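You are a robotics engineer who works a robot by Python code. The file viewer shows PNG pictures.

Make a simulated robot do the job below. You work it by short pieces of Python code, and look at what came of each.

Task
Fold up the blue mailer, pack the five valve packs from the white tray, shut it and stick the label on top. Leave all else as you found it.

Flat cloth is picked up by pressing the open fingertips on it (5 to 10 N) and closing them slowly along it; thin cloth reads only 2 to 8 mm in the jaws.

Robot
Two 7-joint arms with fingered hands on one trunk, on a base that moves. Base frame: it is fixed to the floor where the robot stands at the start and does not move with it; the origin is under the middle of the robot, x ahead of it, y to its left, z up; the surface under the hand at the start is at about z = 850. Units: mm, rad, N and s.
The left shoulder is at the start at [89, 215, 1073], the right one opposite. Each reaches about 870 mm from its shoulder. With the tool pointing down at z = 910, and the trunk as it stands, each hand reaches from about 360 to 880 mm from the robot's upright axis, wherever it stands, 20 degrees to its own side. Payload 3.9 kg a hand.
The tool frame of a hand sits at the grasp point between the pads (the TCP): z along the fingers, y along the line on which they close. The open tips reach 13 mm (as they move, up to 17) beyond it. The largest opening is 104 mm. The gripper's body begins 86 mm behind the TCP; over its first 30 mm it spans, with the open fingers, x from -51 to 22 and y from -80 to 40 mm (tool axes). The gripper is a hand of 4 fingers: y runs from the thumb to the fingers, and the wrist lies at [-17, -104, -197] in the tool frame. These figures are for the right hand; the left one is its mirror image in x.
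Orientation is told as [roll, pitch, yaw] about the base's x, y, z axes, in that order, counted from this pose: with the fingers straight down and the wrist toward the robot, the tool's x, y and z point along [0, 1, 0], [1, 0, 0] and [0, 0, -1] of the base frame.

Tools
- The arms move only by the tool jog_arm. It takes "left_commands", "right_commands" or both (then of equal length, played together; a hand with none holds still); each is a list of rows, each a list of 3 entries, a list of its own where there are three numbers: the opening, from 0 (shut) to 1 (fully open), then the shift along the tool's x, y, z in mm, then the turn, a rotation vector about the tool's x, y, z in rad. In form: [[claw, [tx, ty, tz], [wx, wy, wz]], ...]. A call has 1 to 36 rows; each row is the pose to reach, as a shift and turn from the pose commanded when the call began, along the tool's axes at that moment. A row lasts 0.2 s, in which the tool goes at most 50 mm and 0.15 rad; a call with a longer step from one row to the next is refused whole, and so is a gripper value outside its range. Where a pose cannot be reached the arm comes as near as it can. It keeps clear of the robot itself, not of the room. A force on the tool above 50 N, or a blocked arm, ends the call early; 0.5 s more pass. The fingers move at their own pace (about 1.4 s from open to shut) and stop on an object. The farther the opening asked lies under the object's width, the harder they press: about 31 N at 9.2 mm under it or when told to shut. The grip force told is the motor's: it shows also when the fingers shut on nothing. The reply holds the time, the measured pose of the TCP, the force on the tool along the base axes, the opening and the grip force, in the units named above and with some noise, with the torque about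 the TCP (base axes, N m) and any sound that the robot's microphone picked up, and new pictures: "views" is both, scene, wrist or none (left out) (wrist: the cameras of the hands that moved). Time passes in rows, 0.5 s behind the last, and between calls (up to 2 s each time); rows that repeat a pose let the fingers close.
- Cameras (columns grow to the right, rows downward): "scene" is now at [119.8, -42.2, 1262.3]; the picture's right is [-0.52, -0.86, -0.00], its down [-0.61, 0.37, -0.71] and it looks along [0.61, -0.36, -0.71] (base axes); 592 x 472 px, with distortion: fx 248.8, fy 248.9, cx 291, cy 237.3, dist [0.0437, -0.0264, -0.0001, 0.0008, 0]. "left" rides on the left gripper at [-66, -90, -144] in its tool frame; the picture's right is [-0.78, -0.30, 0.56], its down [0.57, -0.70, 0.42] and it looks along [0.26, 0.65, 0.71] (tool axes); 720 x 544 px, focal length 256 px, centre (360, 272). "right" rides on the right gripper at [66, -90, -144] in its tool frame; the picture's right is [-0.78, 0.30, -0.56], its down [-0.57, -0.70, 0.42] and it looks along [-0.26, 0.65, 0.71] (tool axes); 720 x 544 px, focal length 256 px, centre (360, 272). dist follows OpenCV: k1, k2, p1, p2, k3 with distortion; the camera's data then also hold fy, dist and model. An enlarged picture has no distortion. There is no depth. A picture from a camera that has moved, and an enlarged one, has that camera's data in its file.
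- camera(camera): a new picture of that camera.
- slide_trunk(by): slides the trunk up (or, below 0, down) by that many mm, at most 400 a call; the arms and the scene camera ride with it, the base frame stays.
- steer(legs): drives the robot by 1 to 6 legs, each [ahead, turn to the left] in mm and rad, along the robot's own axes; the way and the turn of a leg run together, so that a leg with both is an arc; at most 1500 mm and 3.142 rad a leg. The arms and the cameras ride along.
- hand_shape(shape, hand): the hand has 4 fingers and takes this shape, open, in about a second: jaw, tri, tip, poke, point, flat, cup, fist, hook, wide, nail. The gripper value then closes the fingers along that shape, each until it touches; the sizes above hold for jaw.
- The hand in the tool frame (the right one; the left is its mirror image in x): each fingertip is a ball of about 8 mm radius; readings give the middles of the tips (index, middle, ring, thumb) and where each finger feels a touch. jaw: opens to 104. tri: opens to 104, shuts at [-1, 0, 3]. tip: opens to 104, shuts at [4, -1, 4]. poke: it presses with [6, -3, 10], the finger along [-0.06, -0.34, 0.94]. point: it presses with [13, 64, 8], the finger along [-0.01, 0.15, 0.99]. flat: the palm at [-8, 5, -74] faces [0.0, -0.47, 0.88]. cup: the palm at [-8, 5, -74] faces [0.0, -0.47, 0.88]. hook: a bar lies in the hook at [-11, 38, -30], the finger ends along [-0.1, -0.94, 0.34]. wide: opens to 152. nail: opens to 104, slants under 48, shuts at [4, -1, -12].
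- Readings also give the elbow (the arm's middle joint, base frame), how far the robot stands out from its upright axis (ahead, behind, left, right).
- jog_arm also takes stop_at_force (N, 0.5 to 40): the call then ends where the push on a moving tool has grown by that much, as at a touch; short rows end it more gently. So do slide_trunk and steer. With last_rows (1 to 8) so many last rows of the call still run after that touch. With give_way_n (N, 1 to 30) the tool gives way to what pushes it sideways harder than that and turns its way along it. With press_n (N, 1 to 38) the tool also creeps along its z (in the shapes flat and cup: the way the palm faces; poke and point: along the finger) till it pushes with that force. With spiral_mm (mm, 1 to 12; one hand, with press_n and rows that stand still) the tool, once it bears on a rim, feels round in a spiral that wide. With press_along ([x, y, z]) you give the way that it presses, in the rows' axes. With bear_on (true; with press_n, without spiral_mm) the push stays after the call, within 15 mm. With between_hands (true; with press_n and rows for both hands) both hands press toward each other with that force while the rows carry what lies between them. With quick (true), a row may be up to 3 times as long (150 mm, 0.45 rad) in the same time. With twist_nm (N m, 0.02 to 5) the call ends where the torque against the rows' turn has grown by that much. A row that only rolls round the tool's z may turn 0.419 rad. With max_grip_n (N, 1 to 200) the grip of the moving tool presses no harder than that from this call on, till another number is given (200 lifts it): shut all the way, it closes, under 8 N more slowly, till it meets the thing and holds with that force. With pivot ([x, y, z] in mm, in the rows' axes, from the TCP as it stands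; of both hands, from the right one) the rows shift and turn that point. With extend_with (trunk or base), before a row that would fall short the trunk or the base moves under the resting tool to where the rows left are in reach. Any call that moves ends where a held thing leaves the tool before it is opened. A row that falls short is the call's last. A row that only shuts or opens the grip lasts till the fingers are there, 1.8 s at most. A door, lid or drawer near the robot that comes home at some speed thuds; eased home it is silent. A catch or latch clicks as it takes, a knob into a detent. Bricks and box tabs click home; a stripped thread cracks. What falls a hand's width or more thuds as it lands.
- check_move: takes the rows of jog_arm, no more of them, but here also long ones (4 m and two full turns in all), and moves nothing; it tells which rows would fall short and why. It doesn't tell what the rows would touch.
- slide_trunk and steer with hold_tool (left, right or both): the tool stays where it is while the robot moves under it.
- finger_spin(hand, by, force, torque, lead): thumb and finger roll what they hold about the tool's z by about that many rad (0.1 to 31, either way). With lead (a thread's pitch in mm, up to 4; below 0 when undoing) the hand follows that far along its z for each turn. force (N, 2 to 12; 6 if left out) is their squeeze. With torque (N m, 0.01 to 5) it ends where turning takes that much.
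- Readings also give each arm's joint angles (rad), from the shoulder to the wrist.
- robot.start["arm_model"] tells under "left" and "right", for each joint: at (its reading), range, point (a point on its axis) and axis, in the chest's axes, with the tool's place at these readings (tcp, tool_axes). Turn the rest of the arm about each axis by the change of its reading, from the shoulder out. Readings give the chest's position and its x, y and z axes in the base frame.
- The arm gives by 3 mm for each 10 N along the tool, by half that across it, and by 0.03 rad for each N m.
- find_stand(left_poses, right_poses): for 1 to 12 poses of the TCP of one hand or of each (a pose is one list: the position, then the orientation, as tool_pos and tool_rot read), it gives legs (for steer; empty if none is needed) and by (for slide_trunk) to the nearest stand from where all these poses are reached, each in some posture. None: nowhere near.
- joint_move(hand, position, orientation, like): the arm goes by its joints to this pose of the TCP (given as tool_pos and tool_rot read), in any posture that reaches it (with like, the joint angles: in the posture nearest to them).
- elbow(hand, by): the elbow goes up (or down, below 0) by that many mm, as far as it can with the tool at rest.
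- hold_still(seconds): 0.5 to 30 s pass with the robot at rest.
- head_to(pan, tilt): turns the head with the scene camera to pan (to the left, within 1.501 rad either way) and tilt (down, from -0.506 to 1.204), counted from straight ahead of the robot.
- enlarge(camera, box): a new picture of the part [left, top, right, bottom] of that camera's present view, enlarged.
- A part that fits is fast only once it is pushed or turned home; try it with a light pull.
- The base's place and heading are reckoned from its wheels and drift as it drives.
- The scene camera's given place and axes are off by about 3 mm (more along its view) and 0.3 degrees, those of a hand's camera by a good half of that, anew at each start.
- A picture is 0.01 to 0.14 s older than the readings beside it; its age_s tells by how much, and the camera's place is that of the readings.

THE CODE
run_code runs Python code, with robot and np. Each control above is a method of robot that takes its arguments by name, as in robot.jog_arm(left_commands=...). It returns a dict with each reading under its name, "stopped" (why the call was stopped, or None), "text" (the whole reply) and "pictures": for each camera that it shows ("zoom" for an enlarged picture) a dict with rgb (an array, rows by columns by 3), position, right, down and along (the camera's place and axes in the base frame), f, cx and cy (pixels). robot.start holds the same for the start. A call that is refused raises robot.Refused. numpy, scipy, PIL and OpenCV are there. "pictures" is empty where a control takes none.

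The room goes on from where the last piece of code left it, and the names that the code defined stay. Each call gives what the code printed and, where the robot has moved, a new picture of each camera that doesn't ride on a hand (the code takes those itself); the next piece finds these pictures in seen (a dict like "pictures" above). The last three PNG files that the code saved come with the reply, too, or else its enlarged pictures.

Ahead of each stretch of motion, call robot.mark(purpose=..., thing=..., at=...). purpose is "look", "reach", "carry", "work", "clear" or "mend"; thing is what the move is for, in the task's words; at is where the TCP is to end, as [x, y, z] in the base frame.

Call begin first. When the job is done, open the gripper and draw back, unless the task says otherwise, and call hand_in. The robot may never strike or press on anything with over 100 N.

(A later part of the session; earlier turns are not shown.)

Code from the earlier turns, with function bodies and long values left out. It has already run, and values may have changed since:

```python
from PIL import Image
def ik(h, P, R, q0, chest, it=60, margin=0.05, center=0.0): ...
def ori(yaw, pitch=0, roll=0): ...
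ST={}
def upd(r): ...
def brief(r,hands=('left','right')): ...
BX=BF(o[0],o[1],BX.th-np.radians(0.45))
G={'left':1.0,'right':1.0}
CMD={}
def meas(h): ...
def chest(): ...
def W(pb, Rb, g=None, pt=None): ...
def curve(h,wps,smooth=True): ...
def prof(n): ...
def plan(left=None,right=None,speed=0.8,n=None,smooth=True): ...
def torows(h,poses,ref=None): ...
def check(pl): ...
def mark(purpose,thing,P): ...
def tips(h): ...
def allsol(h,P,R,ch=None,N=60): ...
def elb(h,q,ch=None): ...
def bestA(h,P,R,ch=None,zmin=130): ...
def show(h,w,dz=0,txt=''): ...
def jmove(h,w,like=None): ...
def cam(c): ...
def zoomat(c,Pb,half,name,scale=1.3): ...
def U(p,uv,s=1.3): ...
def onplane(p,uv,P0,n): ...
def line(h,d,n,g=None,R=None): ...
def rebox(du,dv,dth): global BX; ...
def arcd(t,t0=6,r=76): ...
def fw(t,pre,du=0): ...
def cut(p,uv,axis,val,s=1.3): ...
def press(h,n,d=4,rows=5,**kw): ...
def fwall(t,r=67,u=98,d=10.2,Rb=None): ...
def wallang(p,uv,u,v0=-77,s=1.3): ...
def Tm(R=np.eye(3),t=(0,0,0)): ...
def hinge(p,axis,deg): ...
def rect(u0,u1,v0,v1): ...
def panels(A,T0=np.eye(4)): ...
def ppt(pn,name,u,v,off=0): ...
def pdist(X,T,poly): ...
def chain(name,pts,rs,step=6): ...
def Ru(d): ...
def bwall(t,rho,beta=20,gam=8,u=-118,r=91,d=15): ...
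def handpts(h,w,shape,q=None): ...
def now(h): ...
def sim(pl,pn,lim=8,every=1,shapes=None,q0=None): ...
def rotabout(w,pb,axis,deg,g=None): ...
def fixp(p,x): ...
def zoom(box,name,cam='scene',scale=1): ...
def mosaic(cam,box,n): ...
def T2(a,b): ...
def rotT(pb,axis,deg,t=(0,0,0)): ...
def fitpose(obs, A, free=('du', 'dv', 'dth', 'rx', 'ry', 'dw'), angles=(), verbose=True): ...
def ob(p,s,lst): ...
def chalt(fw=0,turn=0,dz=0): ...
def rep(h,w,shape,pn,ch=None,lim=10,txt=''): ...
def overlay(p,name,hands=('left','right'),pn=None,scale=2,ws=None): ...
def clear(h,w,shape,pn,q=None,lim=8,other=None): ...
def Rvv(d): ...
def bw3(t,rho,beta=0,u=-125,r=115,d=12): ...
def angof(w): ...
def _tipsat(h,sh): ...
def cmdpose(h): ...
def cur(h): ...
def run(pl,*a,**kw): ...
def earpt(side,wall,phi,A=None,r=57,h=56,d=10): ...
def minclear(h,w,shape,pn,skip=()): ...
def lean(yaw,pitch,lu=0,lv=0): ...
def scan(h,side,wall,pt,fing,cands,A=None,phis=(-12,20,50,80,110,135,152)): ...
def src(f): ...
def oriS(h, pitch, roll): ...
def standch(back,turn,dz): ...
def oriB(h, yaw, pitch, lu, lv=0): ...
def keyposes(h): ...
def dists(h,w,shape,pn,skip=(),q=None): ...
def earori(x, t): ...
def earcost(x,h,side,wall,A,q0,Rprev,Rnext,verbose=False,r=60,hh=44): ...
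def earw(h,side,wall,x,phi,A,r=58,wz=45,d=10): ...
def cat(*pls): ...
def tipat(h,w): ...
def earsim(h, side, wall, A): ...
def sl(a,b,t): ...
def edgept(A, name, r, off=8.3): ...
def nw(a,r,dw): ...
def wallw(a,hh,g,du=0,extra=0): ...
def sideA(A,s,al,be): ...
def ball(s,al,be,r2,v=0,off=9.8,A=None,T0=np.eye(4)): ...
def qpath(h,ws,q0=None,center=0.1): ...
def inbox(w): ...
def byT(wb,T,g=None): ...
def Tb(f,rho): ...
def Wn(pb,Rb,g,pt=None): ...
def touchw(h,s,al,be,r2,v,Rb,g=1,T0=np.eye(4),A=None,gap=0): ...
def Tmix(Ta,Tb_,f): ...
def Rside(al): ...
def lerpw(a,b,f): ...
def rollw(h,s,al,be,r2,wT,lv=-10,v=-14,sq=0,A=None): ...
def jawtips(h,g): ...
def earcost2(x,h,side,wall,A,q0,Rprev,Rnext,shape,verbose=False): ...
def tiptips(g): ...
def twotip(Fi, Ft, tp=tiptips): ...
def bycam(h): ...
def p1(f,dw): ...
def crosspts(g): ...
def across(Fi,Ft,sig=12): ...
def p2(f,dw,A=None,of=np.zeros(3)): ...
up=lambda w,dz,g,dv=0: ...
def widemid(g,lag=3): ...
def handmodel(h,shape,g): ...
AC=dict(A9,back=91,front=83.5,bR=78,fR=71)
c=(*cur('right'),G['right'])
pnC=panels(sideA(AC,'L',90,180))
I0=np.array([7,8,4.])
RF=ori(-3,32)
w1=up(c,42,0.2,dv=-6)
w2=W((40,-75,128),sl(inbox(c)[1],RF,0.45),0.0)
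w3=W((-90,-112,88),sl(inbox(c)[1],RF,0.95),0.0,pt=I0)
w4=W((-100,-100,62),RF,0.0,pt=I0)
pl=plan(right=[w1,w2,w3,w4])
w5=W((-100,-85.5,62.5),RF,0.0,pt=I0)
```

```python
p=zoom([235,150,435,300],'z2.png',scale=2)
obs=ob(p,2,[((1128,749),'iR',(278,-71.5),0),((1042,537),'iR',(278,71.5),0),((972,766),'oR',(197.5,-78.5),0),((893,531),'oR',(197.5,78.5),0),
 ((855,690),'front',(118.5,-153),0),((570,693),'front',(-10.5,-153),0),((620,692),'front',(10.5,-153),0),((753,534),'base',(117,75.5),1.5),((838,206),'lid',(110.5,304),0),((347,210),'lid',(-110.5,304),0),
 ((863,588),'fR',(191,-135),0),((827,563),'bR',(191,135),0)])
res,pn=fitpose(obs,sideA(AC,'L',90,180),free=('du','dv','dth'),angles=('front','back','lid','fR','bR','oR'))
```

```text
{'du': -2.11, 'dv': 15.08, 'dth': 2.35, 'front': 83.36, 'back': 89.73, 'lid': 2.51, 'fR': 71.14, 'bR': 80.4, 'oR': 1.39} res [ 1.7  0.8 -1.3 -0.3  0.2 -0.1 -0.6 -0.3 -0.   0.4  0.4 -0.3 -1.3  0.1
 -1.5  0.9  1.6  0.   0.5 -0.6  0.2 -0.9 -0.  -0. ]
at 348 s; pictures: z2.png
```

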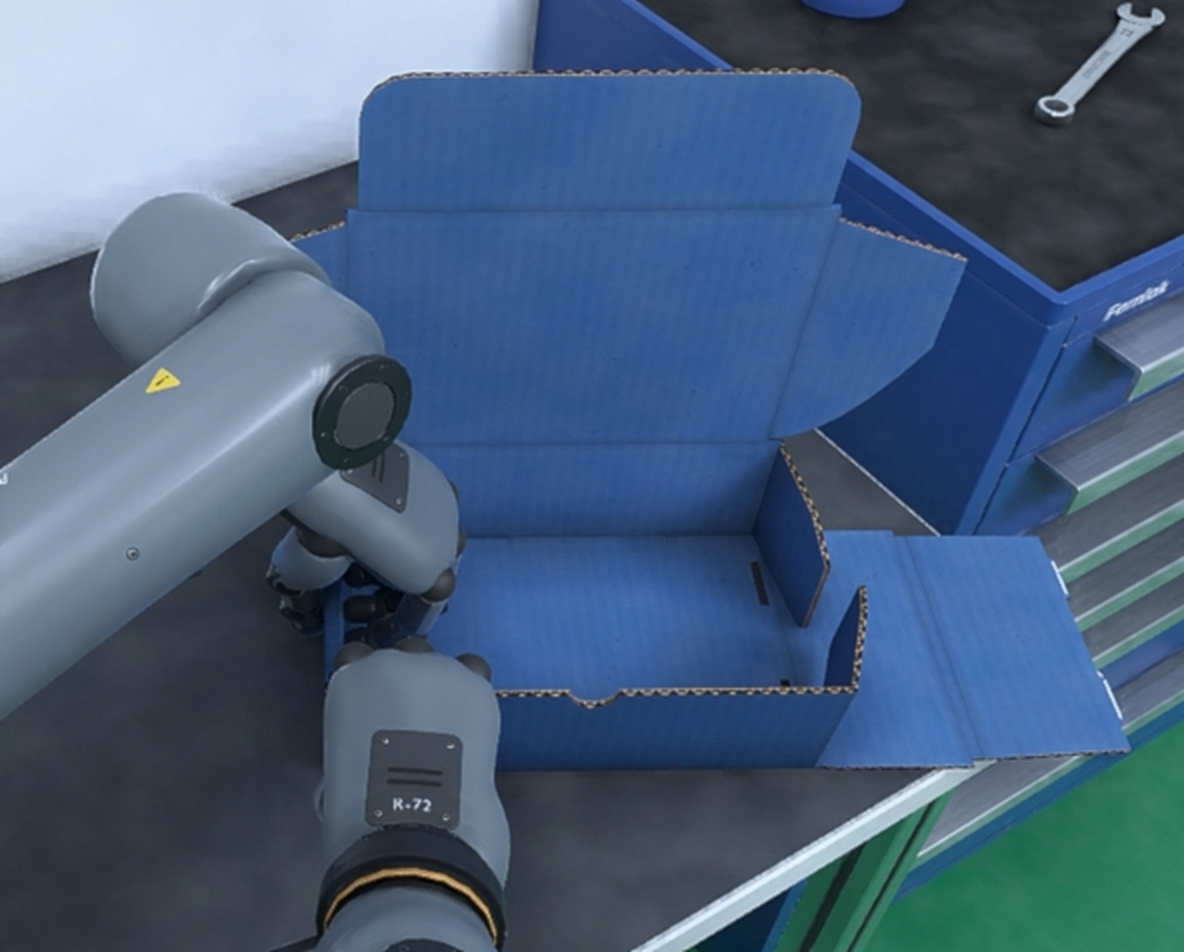

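```python
rebox(res['du'],res['dv'],res['dth'])
AC=dict(AC,front=83.4,back=90,lid=2,fR=71,bR=80,oR=1)
AL=dict(AC,oL=90,sL=65,iL=115,fL=90,bL=90)
pnC=panels(AL)
print(BX.inv(meas('left')[0]).round(1),tips('left').round(1),tips('right').round(1))
oth=handpts('left',(*meas('left'),0),'jaw',np.array(ST['left_joint angles']))
PK=np.array([6,-3,10.]);FD=np.array([-0.06,-0.34,0.94]);PKC=PK-8*FD
for yaw in (0,15,30):
  for pit in (20,27,34):
    for v in (-55,-66):
        w=W((-118,v,87),ori(yaw,pit),0,pt=PKC)
        q,ep,er=ik('right',w[0],w[1],ST['right_joint angles'],chest(),center=0.1)
        print(yaw,pit,v,round(ep,1),np.round(q,2),clear('right',w,'jaw',{},q,25,oth))
```

```text
BX [ 500.23298195 -394.58157778  850.        ] -28.01999999999999
[-116.9  -14.    37.3] [[-105.7  -22.    29.4]
 [-104.8   -3.1   32.7]
 [-105.2   14.9   40. ]
 [-128.4  -12.9   39.1]] [[-101.8  -95.6   59.8]
 [ -84.1 -102.4   59.4]
 [ -64.7 -101.3   62.2]
 [ -96.3 -105.5   56. ]]
0 20 -55 0.0 [ 0.18  0.14 -0.78  1.85 -0.53 -1.21  0.91] hand/index2:-36 hand/middle2:-34 hand/ring:-31 hand/palm:-26 hand/middle1:-20 hand/index1:-18 hand/index0:-6
0 20 -66 0.0 [ 0.15  0.15 -0.8   1.88 -0.55 -1.22  0.91] hand/index2:-27 hand/middle2:-25 hand/ring:-22 hand/palm:-16 hand/middle1:-15 hand/index1:-10 hand/index0:3
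0 27 -55 0.0 [ 0.14  0.19 -0.82  1.84 -0.68 -1.1   1.03] hand/index2:-27 hand/middle2:-26 hand/ring:-26 hand/middle1:-19 hand/palm:-15 hand/index1:-14 hand/index0:-4
0 27 -66 0.0 [ 0.11  0.19 -0.83  1.87 -0.7  -1.11  1.03] hand/index2:-16 hand/ring:-16 hand/middle2:-16 hand/middle1:-12 hand/index1:-5 hand/palm:-4 hand/middle0:5
0 34 -55 0.0 [ 0.11  0.23 -0.85  1.81 -0.85 -1.01  1.19] hand/ring:-20 hand/middle2:-19 hand/middle1:-16 hand/index2:-15 hand/index1:-9 hand/palm:-3 hand/index0:-2
0 34 -66 0.0 [ 0.08  0.24 -0.87  1.83 -0.87 -1.01  1.19] hand/ring:-10 hand/middle2:-8 hand/middle1:-7 hand/index2:-5 hand/index1:1 hand/middle0:6 hand/index0:7
15 20 -55 0.0 [ 0.21  0.32 -0.77  1.94 -0.25 -1.06  0.75] hand/middle2:-34 hand/index2:-34 hand/ring:-29 hand/palm:-26 hand/index1:-20 hand/middle1:-17 hand/index0:-7
15 20 -66 0.0 [ 0.18  0.32 -0.79  1.97 -0.27 -1.07  0.75] hand/ring:-31 hand/middle2:-29 hand/index2:-25 hand/palm:-16 hand/middle1:-15 hand/index1:-11 hand/index0:2
15 27 -55 0.0 [ 0.16  0.36 -0.81  1.93 -0.4  -0.91  0.87] hand/ring:-34 hand/middle2:-31 hand/index2:-26 hand/middle1:-19 hand/index1:-15 hand/palm:-14 hand/index0:-5
15 27 -66 0.0 [ 0.14  0.37 -0.82  1.96 -0.43 -0.92  0.88] hand/ring:-25 hand/middle2:-20 hand/index2:-15 hand/middle1:-14 hand/index1:-5 hand/palm:-4 hand/middle0:4
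15 34 -55 0.0 [ 0.13  0.4  -0.83  1.9  -0.61 -0.77  1.05] hand/ring:-29 hand/middle2:-23 hand/middle1:-18 hand/index2:-15 hand/index1:-9 hand/palm:-2 hand/index0:-2
15 34 -66 0.0 [ 0.1   0.41 -0.84  1.92 -0.63 -0.78  1.06] hand/ring:-19 hand/middle2:-13 hand/middle1:-11 hand/index2:-5 hand/index1:1 hand/middle0:5 hand/index0:7
30 20 -55 0.0 [ 0.31  0.54 -0.81  1.99  0.09 -0.89  0.62] hand/index2:-32 hand/middle2:-31 hand/ring:-31 hand/palm:-26 hand/index1:-20 hand/middle1:-13 hand/index0:-7
30 20 -66 0.0 [ 0.28  0.54 -0.81  2.02  0.06 -0.9   0.63] hand/middle2:-33 hand/ring:-32 hand/index2:-23 hand/palm:-17 hand/middle1:-13 hand/index1:-10 hand/index0:2
30 27 -55 0.0 [ 0.27  0.59 -0.85  1.98 -0.08 -0.71  0.76] hand/middle2:-35 hand/ring:-27 hand/index2:-24 hand/middle1:-17 hand/index1:-15 hand/palm:-15 hand/index0:-5
30 27 -66 0.0 [ 0.24  0.6  -0.85  2.01 -0.11 -0.72  0.77] hand/ring:-32 hand/middle2:-24 hand/middle1:-14 hand/index2:-14 hand/palm:-5 hand/index1:-5 hand/index0:5
30 34 -55 0.0 [ 0.22  0.61 -0.86  1.93 -0.32 -0.54  0.95] hand/ring:-33 hand/middle2:-27 hand/middle1:-19 hand/index2:-15 hand/index1:-9 hand/palm:-4 hand/index0:-2
30 34 -66 0.0 [ 0.19  0.62 -0.86  1.96 -0.35 -0.55  0.96] hand/ring:-27 hand/middle2:-17 hand/middle1:-13 hand/index2:-5 hand/index1:1 hand/middle0:5 hand/palm:5
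at 348 s; pictures: none, as the robot has not moved
```

```python
nm,p_,r_=handmodel('left','jaw',0.09)
for a,b,c_ in zip(nm,p_,r_): print(a,b.round(0),round(c_,1),end=' | ')
print()
nm,X,r_=handpts('left',(*meas('left'),0.09),'jaw',np.array(ST['left_joint angles']))
for a,b,c_ in list(zip(nm,BX.inv(X),r_))[:14]: print(a,b.round(0),round(c_,1),end=' | ')
print()
for yaw in (-30,-15,0):
  for pit in (34,42):
    for v in (-62,-68):
        w=W((-118,v,87),ori(yaw,pit),0,pt=PKC)
        q,ep,er=ik('right',w[0],w[1],ST['right_joint angles'],chest(),center=0.1)
        print(yaw,pit,v,round(ep,1),np.round(q,2),clear('right',w,'jaw',{},q,25,oth))
p=cam('right');overlay(p,'r.png',pn=pnC,scale=1.6)
```

```text
index0 [-7. 13.  4.] 8.3 | index0 [-7. 15. -3.] 8.9 | index0 [-7. 17. -9.] 9.4 | index0 [ -7.  20. -15.] 10.0 | index1 [ -7.  20. -15.] 10.0 | index1 [ -7.  22. -21.] 10.4 | index1 [ -7.  25. -27.] 10.8 | index1 [ -7.  28. -33.] 11.1 | index1 [ -7.  30. -39.] 11.5 | index2 [ -7.  30. -39.] 11.5 | index2 [ -8.  32. -45.] 11.6 | index2 [ -9.  34. -52.] 11.6 | index2 [ -9.  35. -58.] 11.7 | index2 [-10.  37. -65.] 11.8 | index2 [-11.  39. -71.] 11.9 | index2 [-11.  40. -78.] 11.9 | index2 [-12.  42. -84.] 12.0 | thumb0 [ -0. -13.   2.] 8.7 | thumb0 [ -0. -16.  -4.] 9.4 | thumb0 [ -0. -19. -10.] 10.1 | thumb0 [ -0. -22. -16.] 10.8 | thumb0 [ -0. -25. -22.] 11.5 | thumb1 [ -0. -25. -22.] 11.5 | thumb1 [ -0. -28. -28.] 12.2 | thumb1 [ -0. -30. -34.] 12.9 | thumb1 [ -0. -33. -39.] 13.6 | thumb1 [ -0. -35. -45.] 14.3 | thumb1 [ -0. -38. -51.] 15.0 | thumb2 [ -0. -38. -51.] 15.0 | thumb2 [ -0. -38. -59.] 15.8 | thumb2 [ -0. -39. -67.] 16.7 | thumb2 [ -0. -40. -76.] 17.5 | thumb2 [ -0. -41. -84.] 18.3 | thumb2 [ -0. -41. -92.] 19.2 | thumb2 [  -0.  -42. -100.] 20.0 | middle0 [11.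 13.  4.] 8.3 | middle0 [11. 15. -3.] 8.9 | middle0 [11. 17. -9.] 9.4 | middle0 [ 11.  20. -15.] 10.0 | middle1 [ 11.  20. -15.] 10.0 | middle1 [ 11.  22. -21.] 10.4 | middle1 [ 11.  25. -27.] 10.8 | middle1 [ 11.  28. -33.] 11.1 | middle1 [ 11.  30. -39.] 11.5 | middle2 [ 11.  30. -39.] 11.5 | middle2 [ 11.  32. -45.] 11.6 | middle2 [ 11.  34. -52.] 11.6 | middle2 [ 11.  35. -58.] 11.7 | middle2 [ 11.  37. -65.] 11.8 | middle2 [ 11.  39. -71.] 11.9 | middle2 [ 11.  40. -78.] 11.9 | middle2 [ 11.  42. -84.] 12.0 | ring0 [30. 13.  4.] 8.3 | ring0 [30. 15. -3.] 8.9 | ring0 [30. 17. -9.] 9.4 | ring0 [ 30.  20. -15.] 10.0 | ring1 [ 30.  20. -15.] 10.0 | ring1 [ 30.  22. -21.] 10.4 | ring1 [ 30.  25. -27.] 10.8 | ring1 [ 30.  28. -33.] 11.1 | ring1 [ 30.  30. -39.] 11.5 | ring2 [ 30.  30. -39.] 11.5 | ring2 [ 31.  32. -45.] 11.6 | ring2 [ 32.  34. -52.] 11.6 | ring2 [ 32.  35. -58.] 11.7 | ring2 [ 33.  37. -65.] 11.8 | ring2 [ 34.  39. -71.] 11.9 | ring2 [ 34.  40. -78.] 11.9 | ring2 [ 35.  42. -84.] 12.0 | palm0 [ -5.  28. -96.] 18.0 | palm0 [  -5.   20. -101.] 18.4 | palm0 [  -5.   12. -107.] 18.9 | palm0 [  -5.    4. -112.] 19.3 | palm0 [  -5.   -4. -118.] 19.8 | palm0 [  -5.  -13. -123.] 20.2 | palm0 [  -5.  -21. -129.] 20.7 | palm0 [  -5.  -29. -134.] 21.1 | palm0 [  -5.  -37. -140.] 21.6 | palm0 [  -5.  -45. -145.] 22.0 | palm0 [ 15.  28. -96.] 18.0 | palm0 [  15.   20. -101.] 18.4 | palm0 [  15.   12. -107.] 18.9 | palm0 [  15.    4. -112.] 19.3 | palm0 [  15.   -4. -118.] 19.8 | palm0 [  15.  -13. -123.] 20.2 | palm0 [  15.  -21. -129.] 20.7 | palm0 [  15.  -29. -134.] 21.1 | palm0 [  15.  -37. -140.] 21.6 | palm0 [  15.  -45. -145.] 22.0 | palm0 [ 33.  28. -96.] 18.0 | palm0 [  33.   20. -101.] 18.4 | palm0 [  33.   12. -107.] 18.9 | palm0 [  33.    4. -112.] 19.3 |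 palm0 [  33.   -4. -118.] 19.8 | palm0 [  33.  -13. -123.] 20.2 | palm0 [  33.  -21. -129.] 20.7 | palm0 [  33.  -29. -134.] 21.1 | palm0 [  33.  -37. -140.] 21.6 | palm0 [  33.  -45. -145.] 22.0 | wrist0 [  17.  -58. -162.] 38.0 | wrist0 [  17.  -73. -174.] 41.3 | wrist0 [  17.  -89. -185.] 44.7 | wrist0 [  17. -104. -197.] 48.0 | cam0 [ -66.  -90. -144.] 20.0 | cam0 [ -69.  -98. -153.] 20.0 | cam0 [ -72. -106. -162.] 20.0 | cam0 [ -72. -106. -162.] 8.0 | cam0 [ -67. -102. -163.] 8.0 | cam0 [ -62.  -99. -164.] 8.0 | cam0 [ -56.  -95. -165.] 8.0 | cam0 [ -51.  -92. -166.] 8.0 | cam0 [ -46.  -88. -167.] 8.0 | cam0 [ -41.  -84. -168.] 8.0 | cam0 [ -36.  -81. -169.] 8.0 | cam0 [ -30.  -77. -170.] 8.0 | cam0 [ -25.  -74. -171.] 8.0 | cam0 [ -20.  -70. -172.] 8.0 | 
index0 [-106.  -21.   29.] 8.3 | index0 [-102.  -22.   34.] 8.9 | index0 [-99. -24.  40.] 9.4 | index0 [-95. -25.  45.] 10.0 | index1 [-95. -25.  45.] 10.0 | index1 [-91. -26.  50.] 10.4 | index1 [-86. -27.  55.] 10.8 | index1 [-82. -29.  60.] 11.1 | index1 [-78. -30.  65.] 11.5 | index2 [-78. -30.  65.] 11.5 | index2 [-75. -32.  70.] 11.6 | index2 [-72. -34.  76.] 11.6 | index2 [-68. -35.  81.] 11.7 | index2 [-65. -37.  87.] 11.8 | 
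-30 34 -62 0.0 [ 0.18 -0.09 -0.85  1.5  -1.15 -1.47  1.43] hand/palm:-17 hand/index2:-12 hand/middle2:-4 hand/index1:-3 hand/middle1:-2 hand/wrist:-2 hand/fore:-1
-30 34 -68 0.0 [ 0.16 -0.09 -0.86  1.51 -1.16 -1.48  1.42] hand/palm:-14 hand/index2:-6 hand/cam:-2 hand/wrist:2 hand/index1:2 hand/middle2:2 hand/fore:3
-30 42 -62 0.0 [ 0.16 -0.08 -0.87  1.43 -1.3  -1.44  1.53] hand/palm:-15 hand/index2:0 hand/index1:1 hand/middle2:4 hand/middle1:4 hand/index0:7 hand/ring:10
-30 42 -68 0.0 [ 0.14 -0.07 -0.88  1.45 -1.31 -1.45  1.53] hand/palm:-12 hand/index2:2 hand/index1:7 hand/middle1:9 hand/middle2:9 hand/index0:12 hand/ring:16
-15 34 -62 0.0 [ 0.12  0.08 -0.87  1.69 -1.03 -1.25  1.31] hand/index2:-10 hand/middle2:-8 hand/middle1:-7 hand/ring:-5 hand/index1:-3 hand/palm:-1 hand/index0:4
-15 34 -68 0.0 [ 0.11  0.08 -0.88  1.7  -1.04 -1.25  1.31] hand/index2:-4 hand/middle2:-2 hand/middle1:-1 hand/palm:0 hand/ring:1 hand/index1:2 hand/index0:9
-15 42 -62 0.0 [ 0.1   0.1  -0.9   1.63 -1.21 -1.2   1.45] hand/palm:-0 hand/middle1:0 hand/middle2:0 hand/index2:1 hand/ring:2 hand/index1:3 hand/index0:7
-15 42 -68 0.0 [ 0.09  0.11 -0.9   1.64 -1.22 -1.2   1.45] hand/palm:2 hand/middle1:5 hand/middle2:5 hand/index2:6 hand/index1:8 hand/ring:8 hand/index0:12
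0 34 -62 0.0 [ 0.09  0.24 -0.86  1.82 -0.86 -1.01  1.19] hand/ring:-14 hand/middle2:-12 hand/middle1:-11 hand/index2:-9 hand/index1:-3 hand/middle0:4 hand/index0:4
0 34 -68 0.0 [ 0.08  0.24 -0.87  1.84 -0.87 -1.02  1.19] hand/ring:-8 hand/middle2:-6 hand/middle1:-5 hand/index2:-3 hand/index1:2 hand/middle0:7 hand/index0:9
0 42 -62 0.0 [ 0.08  0.28 -0.88  1.77 -1.08 -0.94  1.4 ] hand/ring:-7 hand/middle1:-4 hand/middle2:-4 hand/index2:1 hand/index1:3 hand/middle0:5 hand/index0:7
0 42 -68 0.0 [ 0.06  0.29 -0.89  1.78 -1.09 -0.94  1.4 ] hand/ring:-1 hand/middle1:1 hand/middle2:1 hand/index2:6 hand/index1:7 hand/middle0:9 hand/index0:12
at 348 s; pictures: r.png
```

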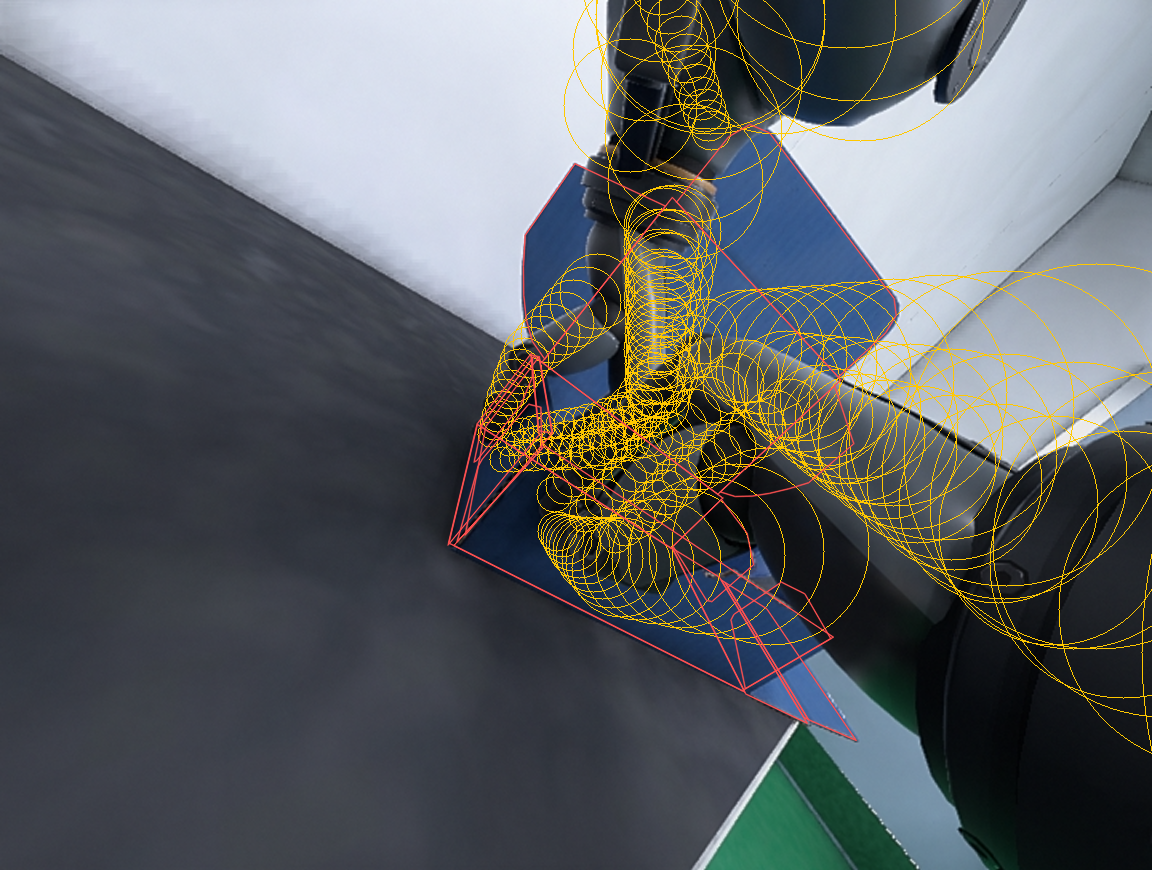

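```python
c=(*cur('right'),0.0)
RK=ori(-10,44)
w1=up(c,10,0.0,dv=-9)
w2=W((-118,-94,99),RK,0.0,pt=PKC)
pl=plan(right=[w1,w2]);sim(pl,pnC,lim=8)
wk=W((-118,-66,88),RK,0.0,pt=PKC)
print(robot.check_move(right_commands=torows('right',plan(right=[w1,w2,wk])['right']))['text'])
mark('reach','mailer left side wall top',wk[0])
r=run(pl,quiet=True)
r=upd(robot.hand_shape(shape='poke',hand='right'));brief(r);CMD['right']=None;G['right']=1.0
print(np.array(ST['right_fingertips']),tips('right').round(1))
zoom([235,150,435,300],'z2.png',scale=2)
zoomat('left',(-118,-70,85),60,'z1.png')
p=cam('right');Image.fromarray(p['rgb']).resize((1080,816)).save('r.png')
```

```text
0 r front/index0:4 front/middle0:6 front/ring:7  
4 r   [ 0.04  0.21 -0.95  1.77 -1.23 -1.16  1.45]
every row is in reach
right fingertips at the last pose, as now bent (base frame): [[501.0, -261.0, 940.0], [486.0, -273.0, 939.0], [476.0, -289.0, 942.0], [490.0, -262.0, 935.0]]
t 351.3 stopped: None
  left box [-117.3  -14.6   36.9] F [ 0.5  0.3 -0.7] open 10.7 grip 7.9 q [ 0.75  0.3  -0.74  1.44  0.88 -1.39 -0.8 ]
     left_touch [[-9.0, 8.7, 5.3], [11.5, 6.2, 4.6], [30.6, 2.6, 1.8], [0.7, -3.4, 0.9]]
  right box [-111.7  -95.5  100.9] F [ 0.1 -0.6  0.5] open 0.0 grip 0.0 q [ 0.06  0.23 -0.98  1.78 -1.21 -1.2   1.46]
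[[  5.9  -2.9   2.5]
 [-11.7  -2.1 -40.1]
 [-29.8  -7.4 -48.6]
 [ 18.2   1.2 -34.2]] [[-117.6  -94.8   97.1]
 [-105.3 -126.5  128.2]
 [ -89.2 -139.3  130.6]
 [-133.6 -114.9  126.3]]
at 351 s; pictures: scene, z2.png, z1.png, r.png
```

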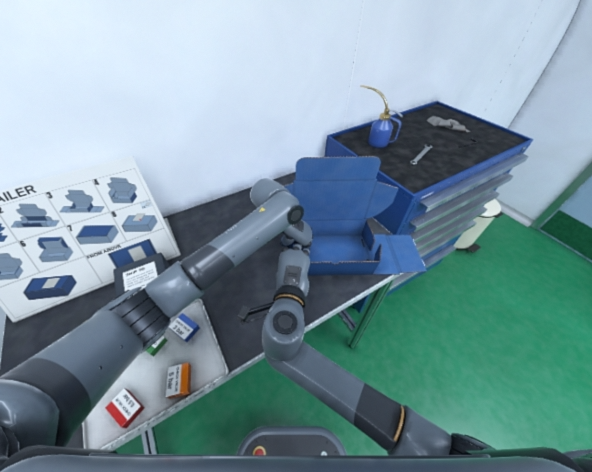

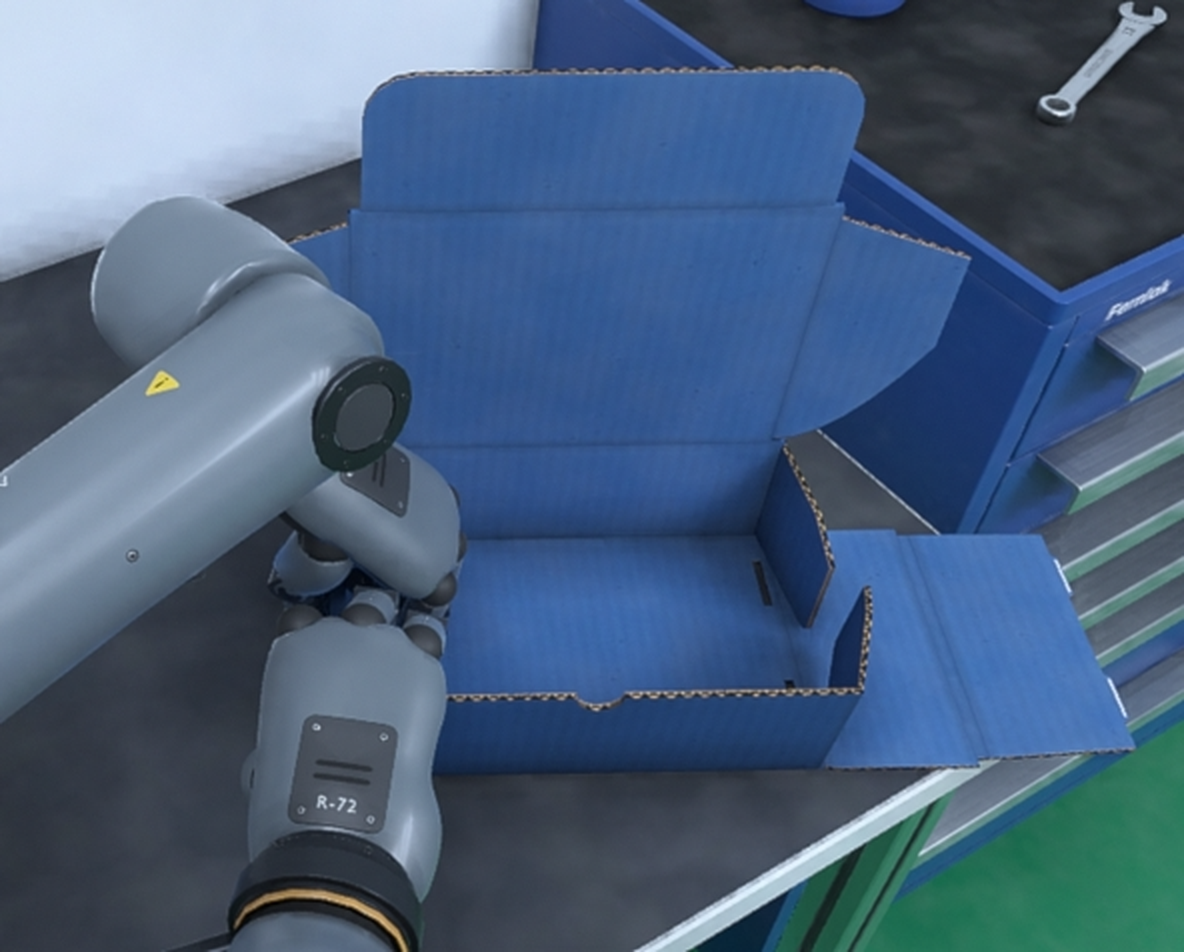

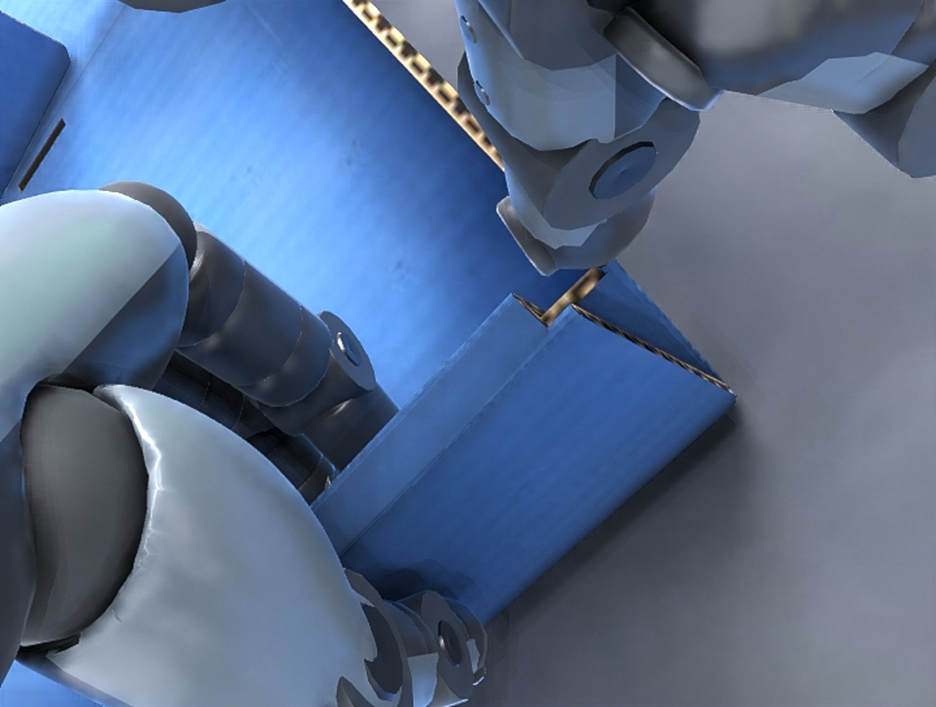

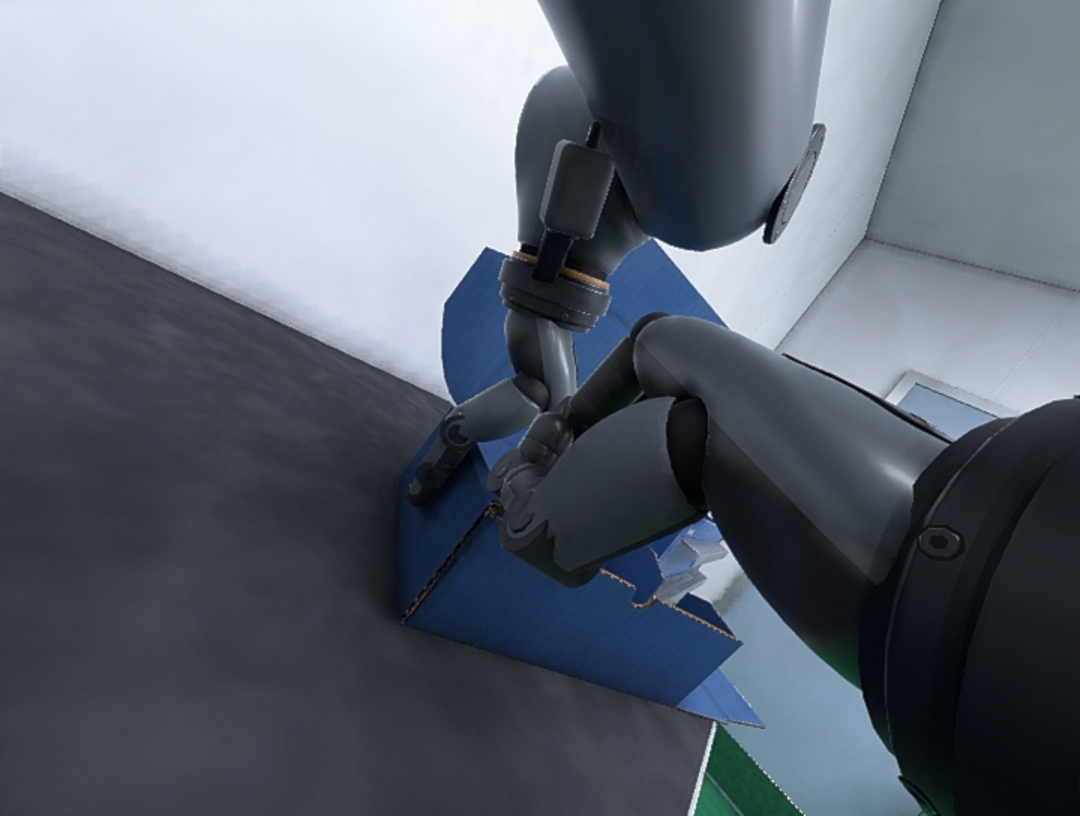

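```python
p=zoomat('left',(-118,-70,85),60,'z1.png')
for uv,w_ in (((513,293),81.6),((548,325),79),((573,305),77.5),((312,507),81.6),((342,556),78),((735,395),0.5),((607,263),77)):
    print(uv,cut(p,uv,2,w_))
overlay(p,'z1.png',hands=('left',),pn=pnC,scale=1.3)
PKC=np.array([5.9,-2.9,2.5])
wk=W((-116.5,-63,89),ori(-10,38),1.0,pt=PKC)
q,ep,er=ik('right',wk[0],wk[1],ST['right_joint angles'],chest(),center=0.1)
oth=handpts('left',(*meas('left'),0),'jaw',np.array(ST['left_joint angles']))
print(clear('right',(wk[0],wk[1],0),'jaw',{},q,25,oth))
```

```text
(513, 293) [-114.   -78.7   81.6]
(548, 325) [-119.5  -79.    79. ]
(573, 305) [-119.3  -82.8   77.5]
(312, 507) [-114.7  -35.7   81.6]
(342, 556) [-122.   -33.6   78. ]
(735, 395) [-119.8  -81.8    0.5]
(607, 263) [-118.2  -89.5   77. ]
hand/middle1:-7 hand/middle2:-7 hand/index2:-6 hand/ring:-5 hand/index1:-3 hand/middle0:2 hand/index0:4
at 351 s; pictures: z1.png
```

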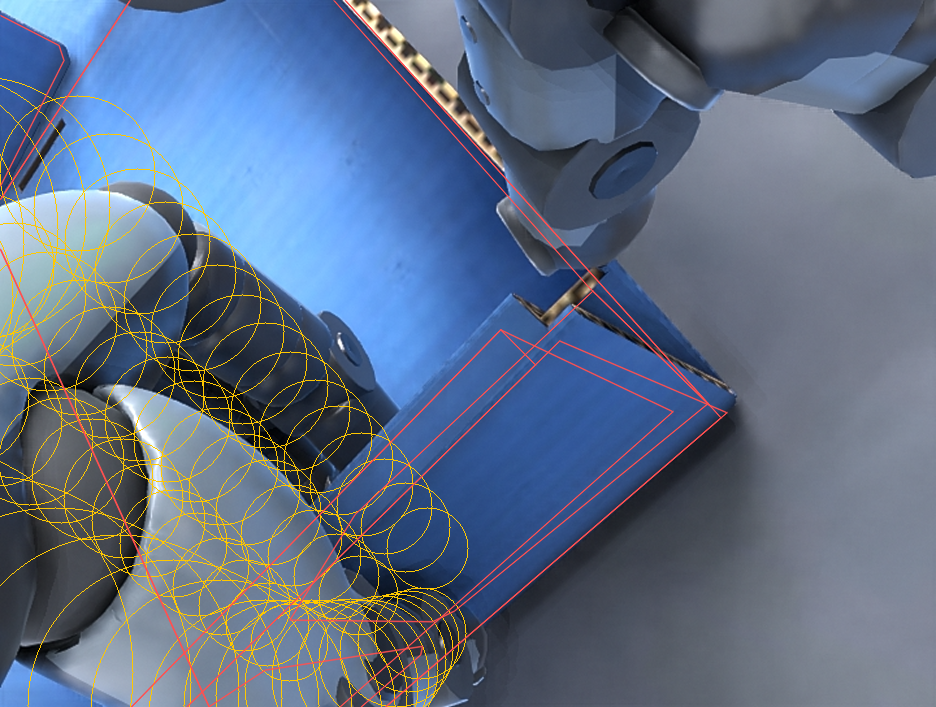

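```python
wk=W((-115.5,-67,91),ori(-10,40),1.0,pt=PKC)
pl=plan(right=[wk]);check(pl)
mark('work','mailer left side wall top',wk[0]-np.array([0,0,4]))
r=run(pl,quiet=True)
print(tips('right').round(1)[0],np.round(np.array(ST['right_force'])@BX.M,1))
r=press('right',25,d=4,rows=6,bear_on=False)
print(tips('right').round(1)[0],ST['right_fingertips'][0])
zoomat('left',(-118,-70,85),60,'z1.png')
zoom([235,150,435,300],'z2.png',scale=2)
```

```text
rows [3]
every row is in reach
right fingertips at the last pose, as now bent (base frame): [[496.0, -261.0, 941.0], [464.0, -258.0, 973.0], [445.0, -267.0, 979.0], [487.0, -239.0, 971.0]]
[-115.9  -64.7   92.1] [0.2 0.1 0.3]
t 354.1 stopped: None
  > right joints allow a turn about the tool's z of: [0.698, -2.269]
  left box [-116.5  -16.9   36.4] F [ 0.6  4.  -0.3] open 8.8 grip 7.5 q [ 0.75  0.3  -0.74  1.44  0.87 -1.38 -0.81]
     left_mean force [3.29, -2.19, -0.23]
     left_touch [[-9.1, 8.1, 4.6], [11.2, 5.8, 5.1], [29.6, 2.9, 2.1], [1.1, -4.4, 1.6]]
  right box [-112.2  -70.1   83.9] F [ 0.8 -4.9 23.4] open 0.0 grip 0.0 q [ 0.15  0.24 -0.97  1.69 -1.09 -1.19  1.49]
     right_mean force [-3.93, 2.16, 19.93]
     right_touch [[4.0, 5.3, 10.1], None, None, None]
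[-118.2  -62.7   83.6] [7.2, 4.4, 4.4]
at 354 s; pictures: scene, z1.png, z2.png
```

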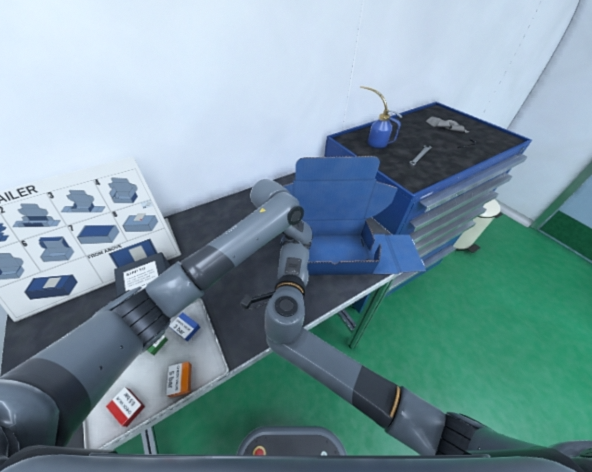

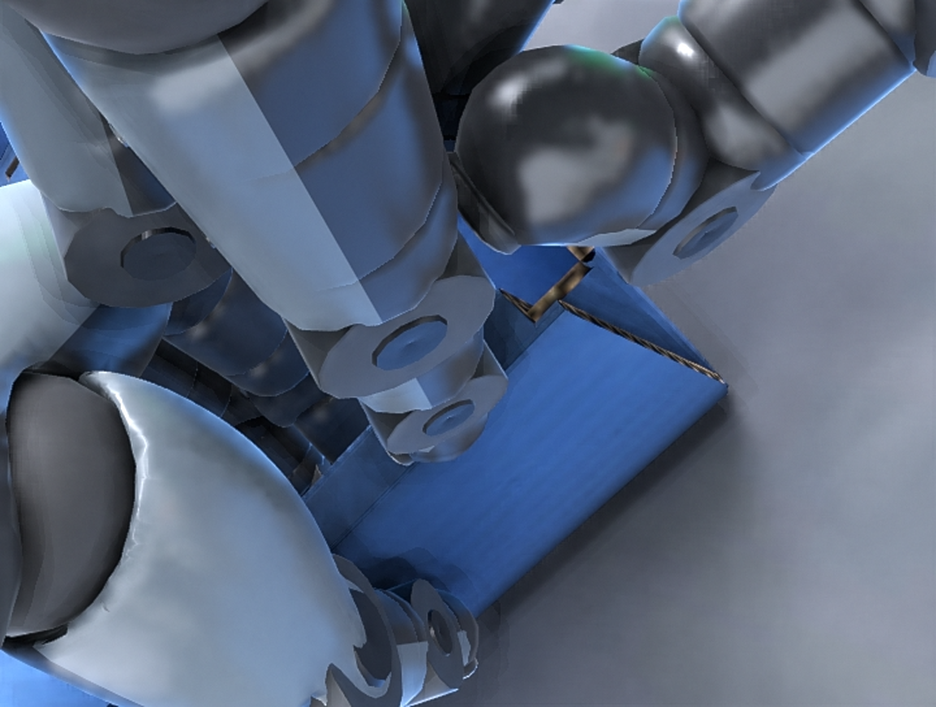

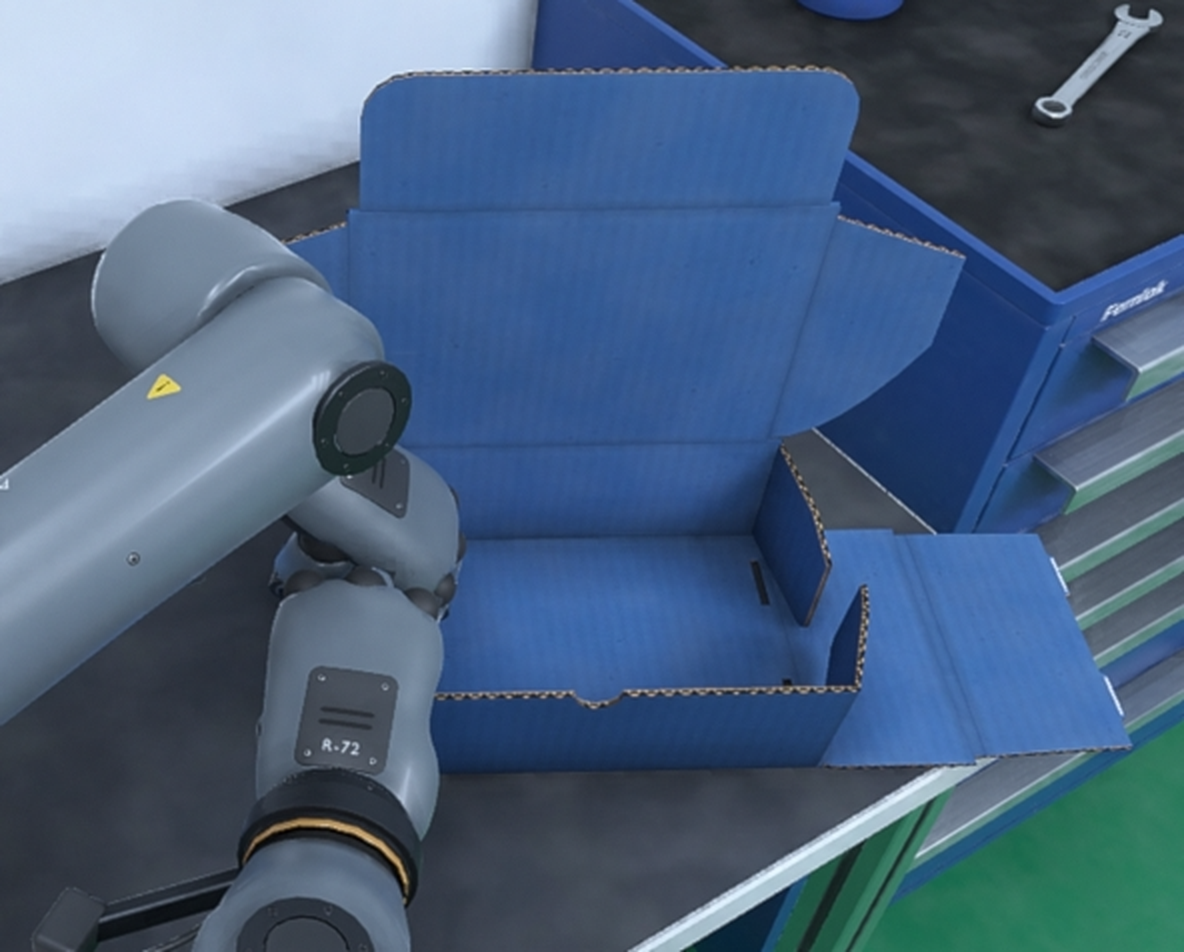

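```python
mark('work','mailer left side wall tabs',cur('left')[0])
r=run(line('left',(0,0,0),3),max_grip_n=200)
print(tips('right').round(1)[0],ST['right_fingertips'][0],tips('left').round(1))
zoomat('left',(-118,-70,85),60,'z1.png')
```

```text
t 355.2 stopped: None
  > left joints allow a turn about the tool's z of: [1.047, -0.873]
  left box [-116.5  -16.8   36.1] F [-0.7  3.8  0.4] open 6.4 grip 30.8 q [ 0.75  0.3  -0.74  1.44  0.88 -1.38 -0.81]
     left_mean force [3.28, -1.9, 0.04]
     left_touch [[-8.3, 8.2, 4.6], [10.3, 6.8, 6.3], [29.1, 2.5, 0.7], [0.3, -3.2, 1.1]]
  right box [-112.1  -67.6   85.1] F [ 0.7 -3.  24.5] open 0.0 grip 0.0 q [ 0.15  0.24 -0.97  1.69 -1.09 -1.19  1.49]
     right_mean force [-3.3, 1.07, 23.98]
     right_touch [[3.1, 6.7, 11.1], None, None, None]
[-118.1  -61.4   85. ] [6.9, 3.7, 3.5] [[-106.1  -24.4   28.5]
 [-105.9   -6.6   31.9]
 [-104.6   12.2   38.8]
 [-125.7  -16.3   37.2]]
at 355 s; pictures: scene, z1.png
```

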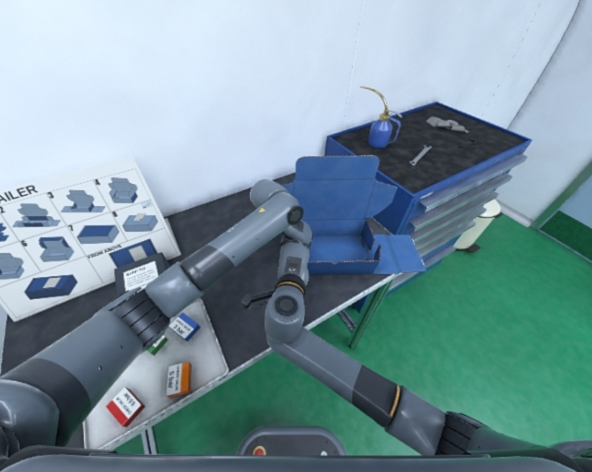

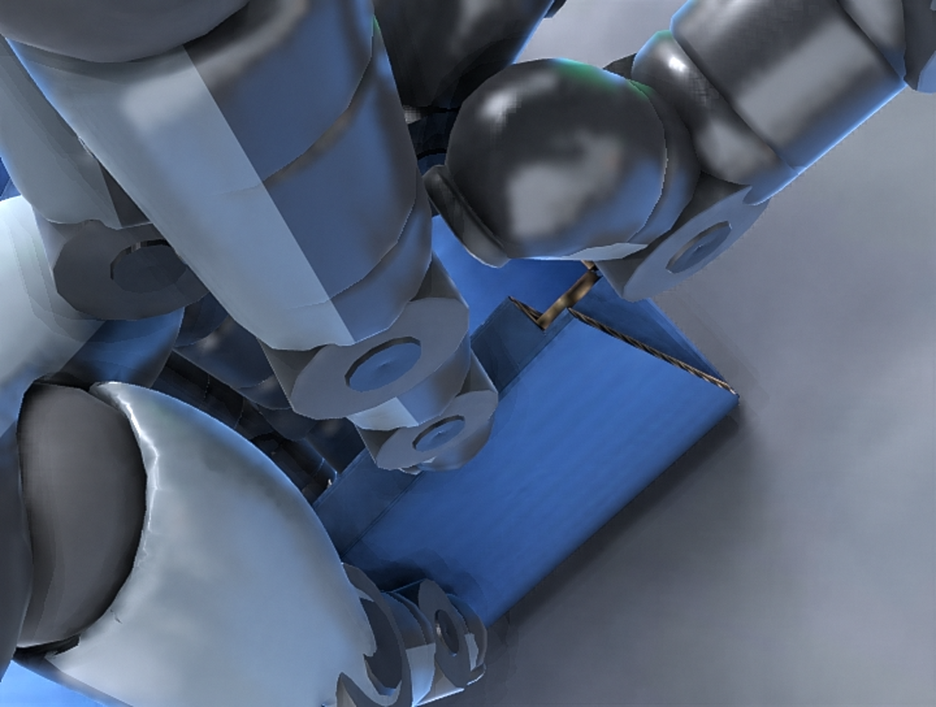

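```python
pr=zoomat('right',(-118,-77,60),45,'z1.png')
pl_=zoomat('left',(-118,-80,76),20,'z2.png')
print(BX.inv(pr['position']),BX.inv(pl_['position']))
```

```text
[-202.8789414  -217.08761345  134.9       ] [-174.14512587 -103.13153487  184.7       ]
at 355 s; pictures: z1.png, z2.png
```

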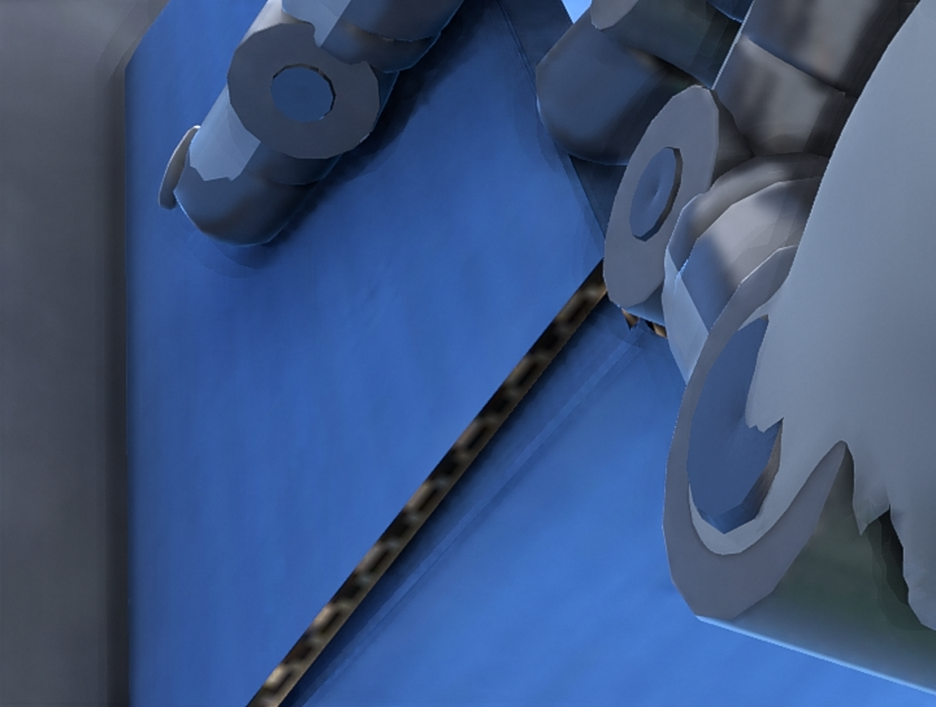

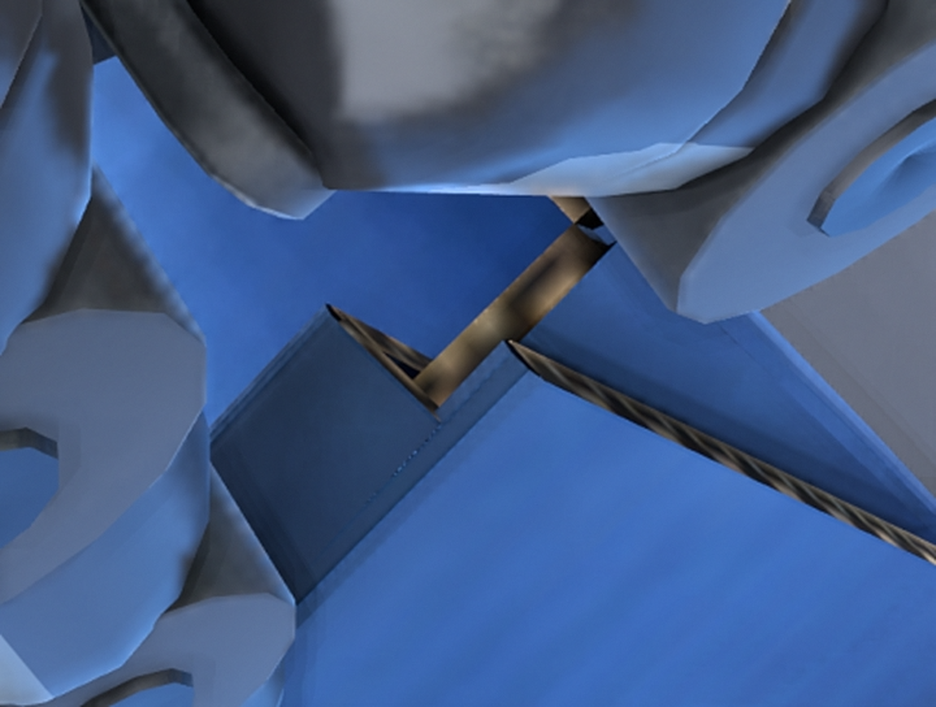

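```python
r=run(line('left',(0,0,0),2),max_grip_n=3)
r=press('right',33,d=1,rows=5,bear_on=False)
print(tips('right').round(1)[0],ST['right_fingertips'][0],tips('left').round(1))
pl_=zoomat('left',(-118,-80,76),20,'z1.png')
zoom([235,150,435,300],'z2.png',scale=2)
```

```text
t 356.1 stopped: None
  > left joints allow a turn about the tool's z of: [1.047, -0.873]
  left box [-116.1  -17.    36.3] F [ 1.5  4.3 -0.2] open 8.0 grip 4.7 q [ 0.75  0.3  -0.74  1.44  0.88 -1.38 -0.81]
     left_mean force [2.57, -2.1, -0.19]
     left_touch [[-8.4, 8.3, 4.8], [10.6, 6.4, 5.5], [30.3, 3.1, 1.7], [0.1, -3.7, 1.3]]
  right box [-111.9  -66.3   84.7] F [ 0.1 -0.6 24.4] open 0.0 grip 0.1 q [ 0.16  0.23 -0.96  1.69 -1.09 -1.19  1.49]
     right_mean force [-0.94, -0.3, 25.1]
     right_touch [[3.8, 3.9, 10.2], None, None, None]
t 357.7 stopped: None
  > right joints allow a turn about the tool's z of: [0.698, -2.269]
  left box [-117.7  -16.7   37.9] F [0.7 1.9 0.2] open 7.1 grip 3.1 q [ 0.75  0.3  -0.74  1.44  0.87 -1.38 -0.8 ]
     left_mean force [1.41, -2.22, -0.05]
     left_touch [[-9.3, 8.1, 6.0], [9.6, 5.6, 6.3], None, [0.2, -3.8, 0.8]]
  right box [-112.7  -67.6   83.8] F [-0.6  0.5 31.3] open 0.0 grip 0.1 q [ 0.15  0.24 -0.97  1.68 -1.1  -1.18  1.5 ]
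     right_mean force [0.73, -0.2, 31.62]
     right_touch [[4.7, 3.0, 10.0], None, None, None]
[-118.8  -60.9   83.2] [7.1, 3.7, 4.3] [[-105.8  -24.2   29.3]
 [-106.4   -6.5   32.5]
 [-105.6   12.8   40. ]
 [-129.   -16.3   37.9]]
at 358 s; pictures: scene, z1.png, z2.png
```

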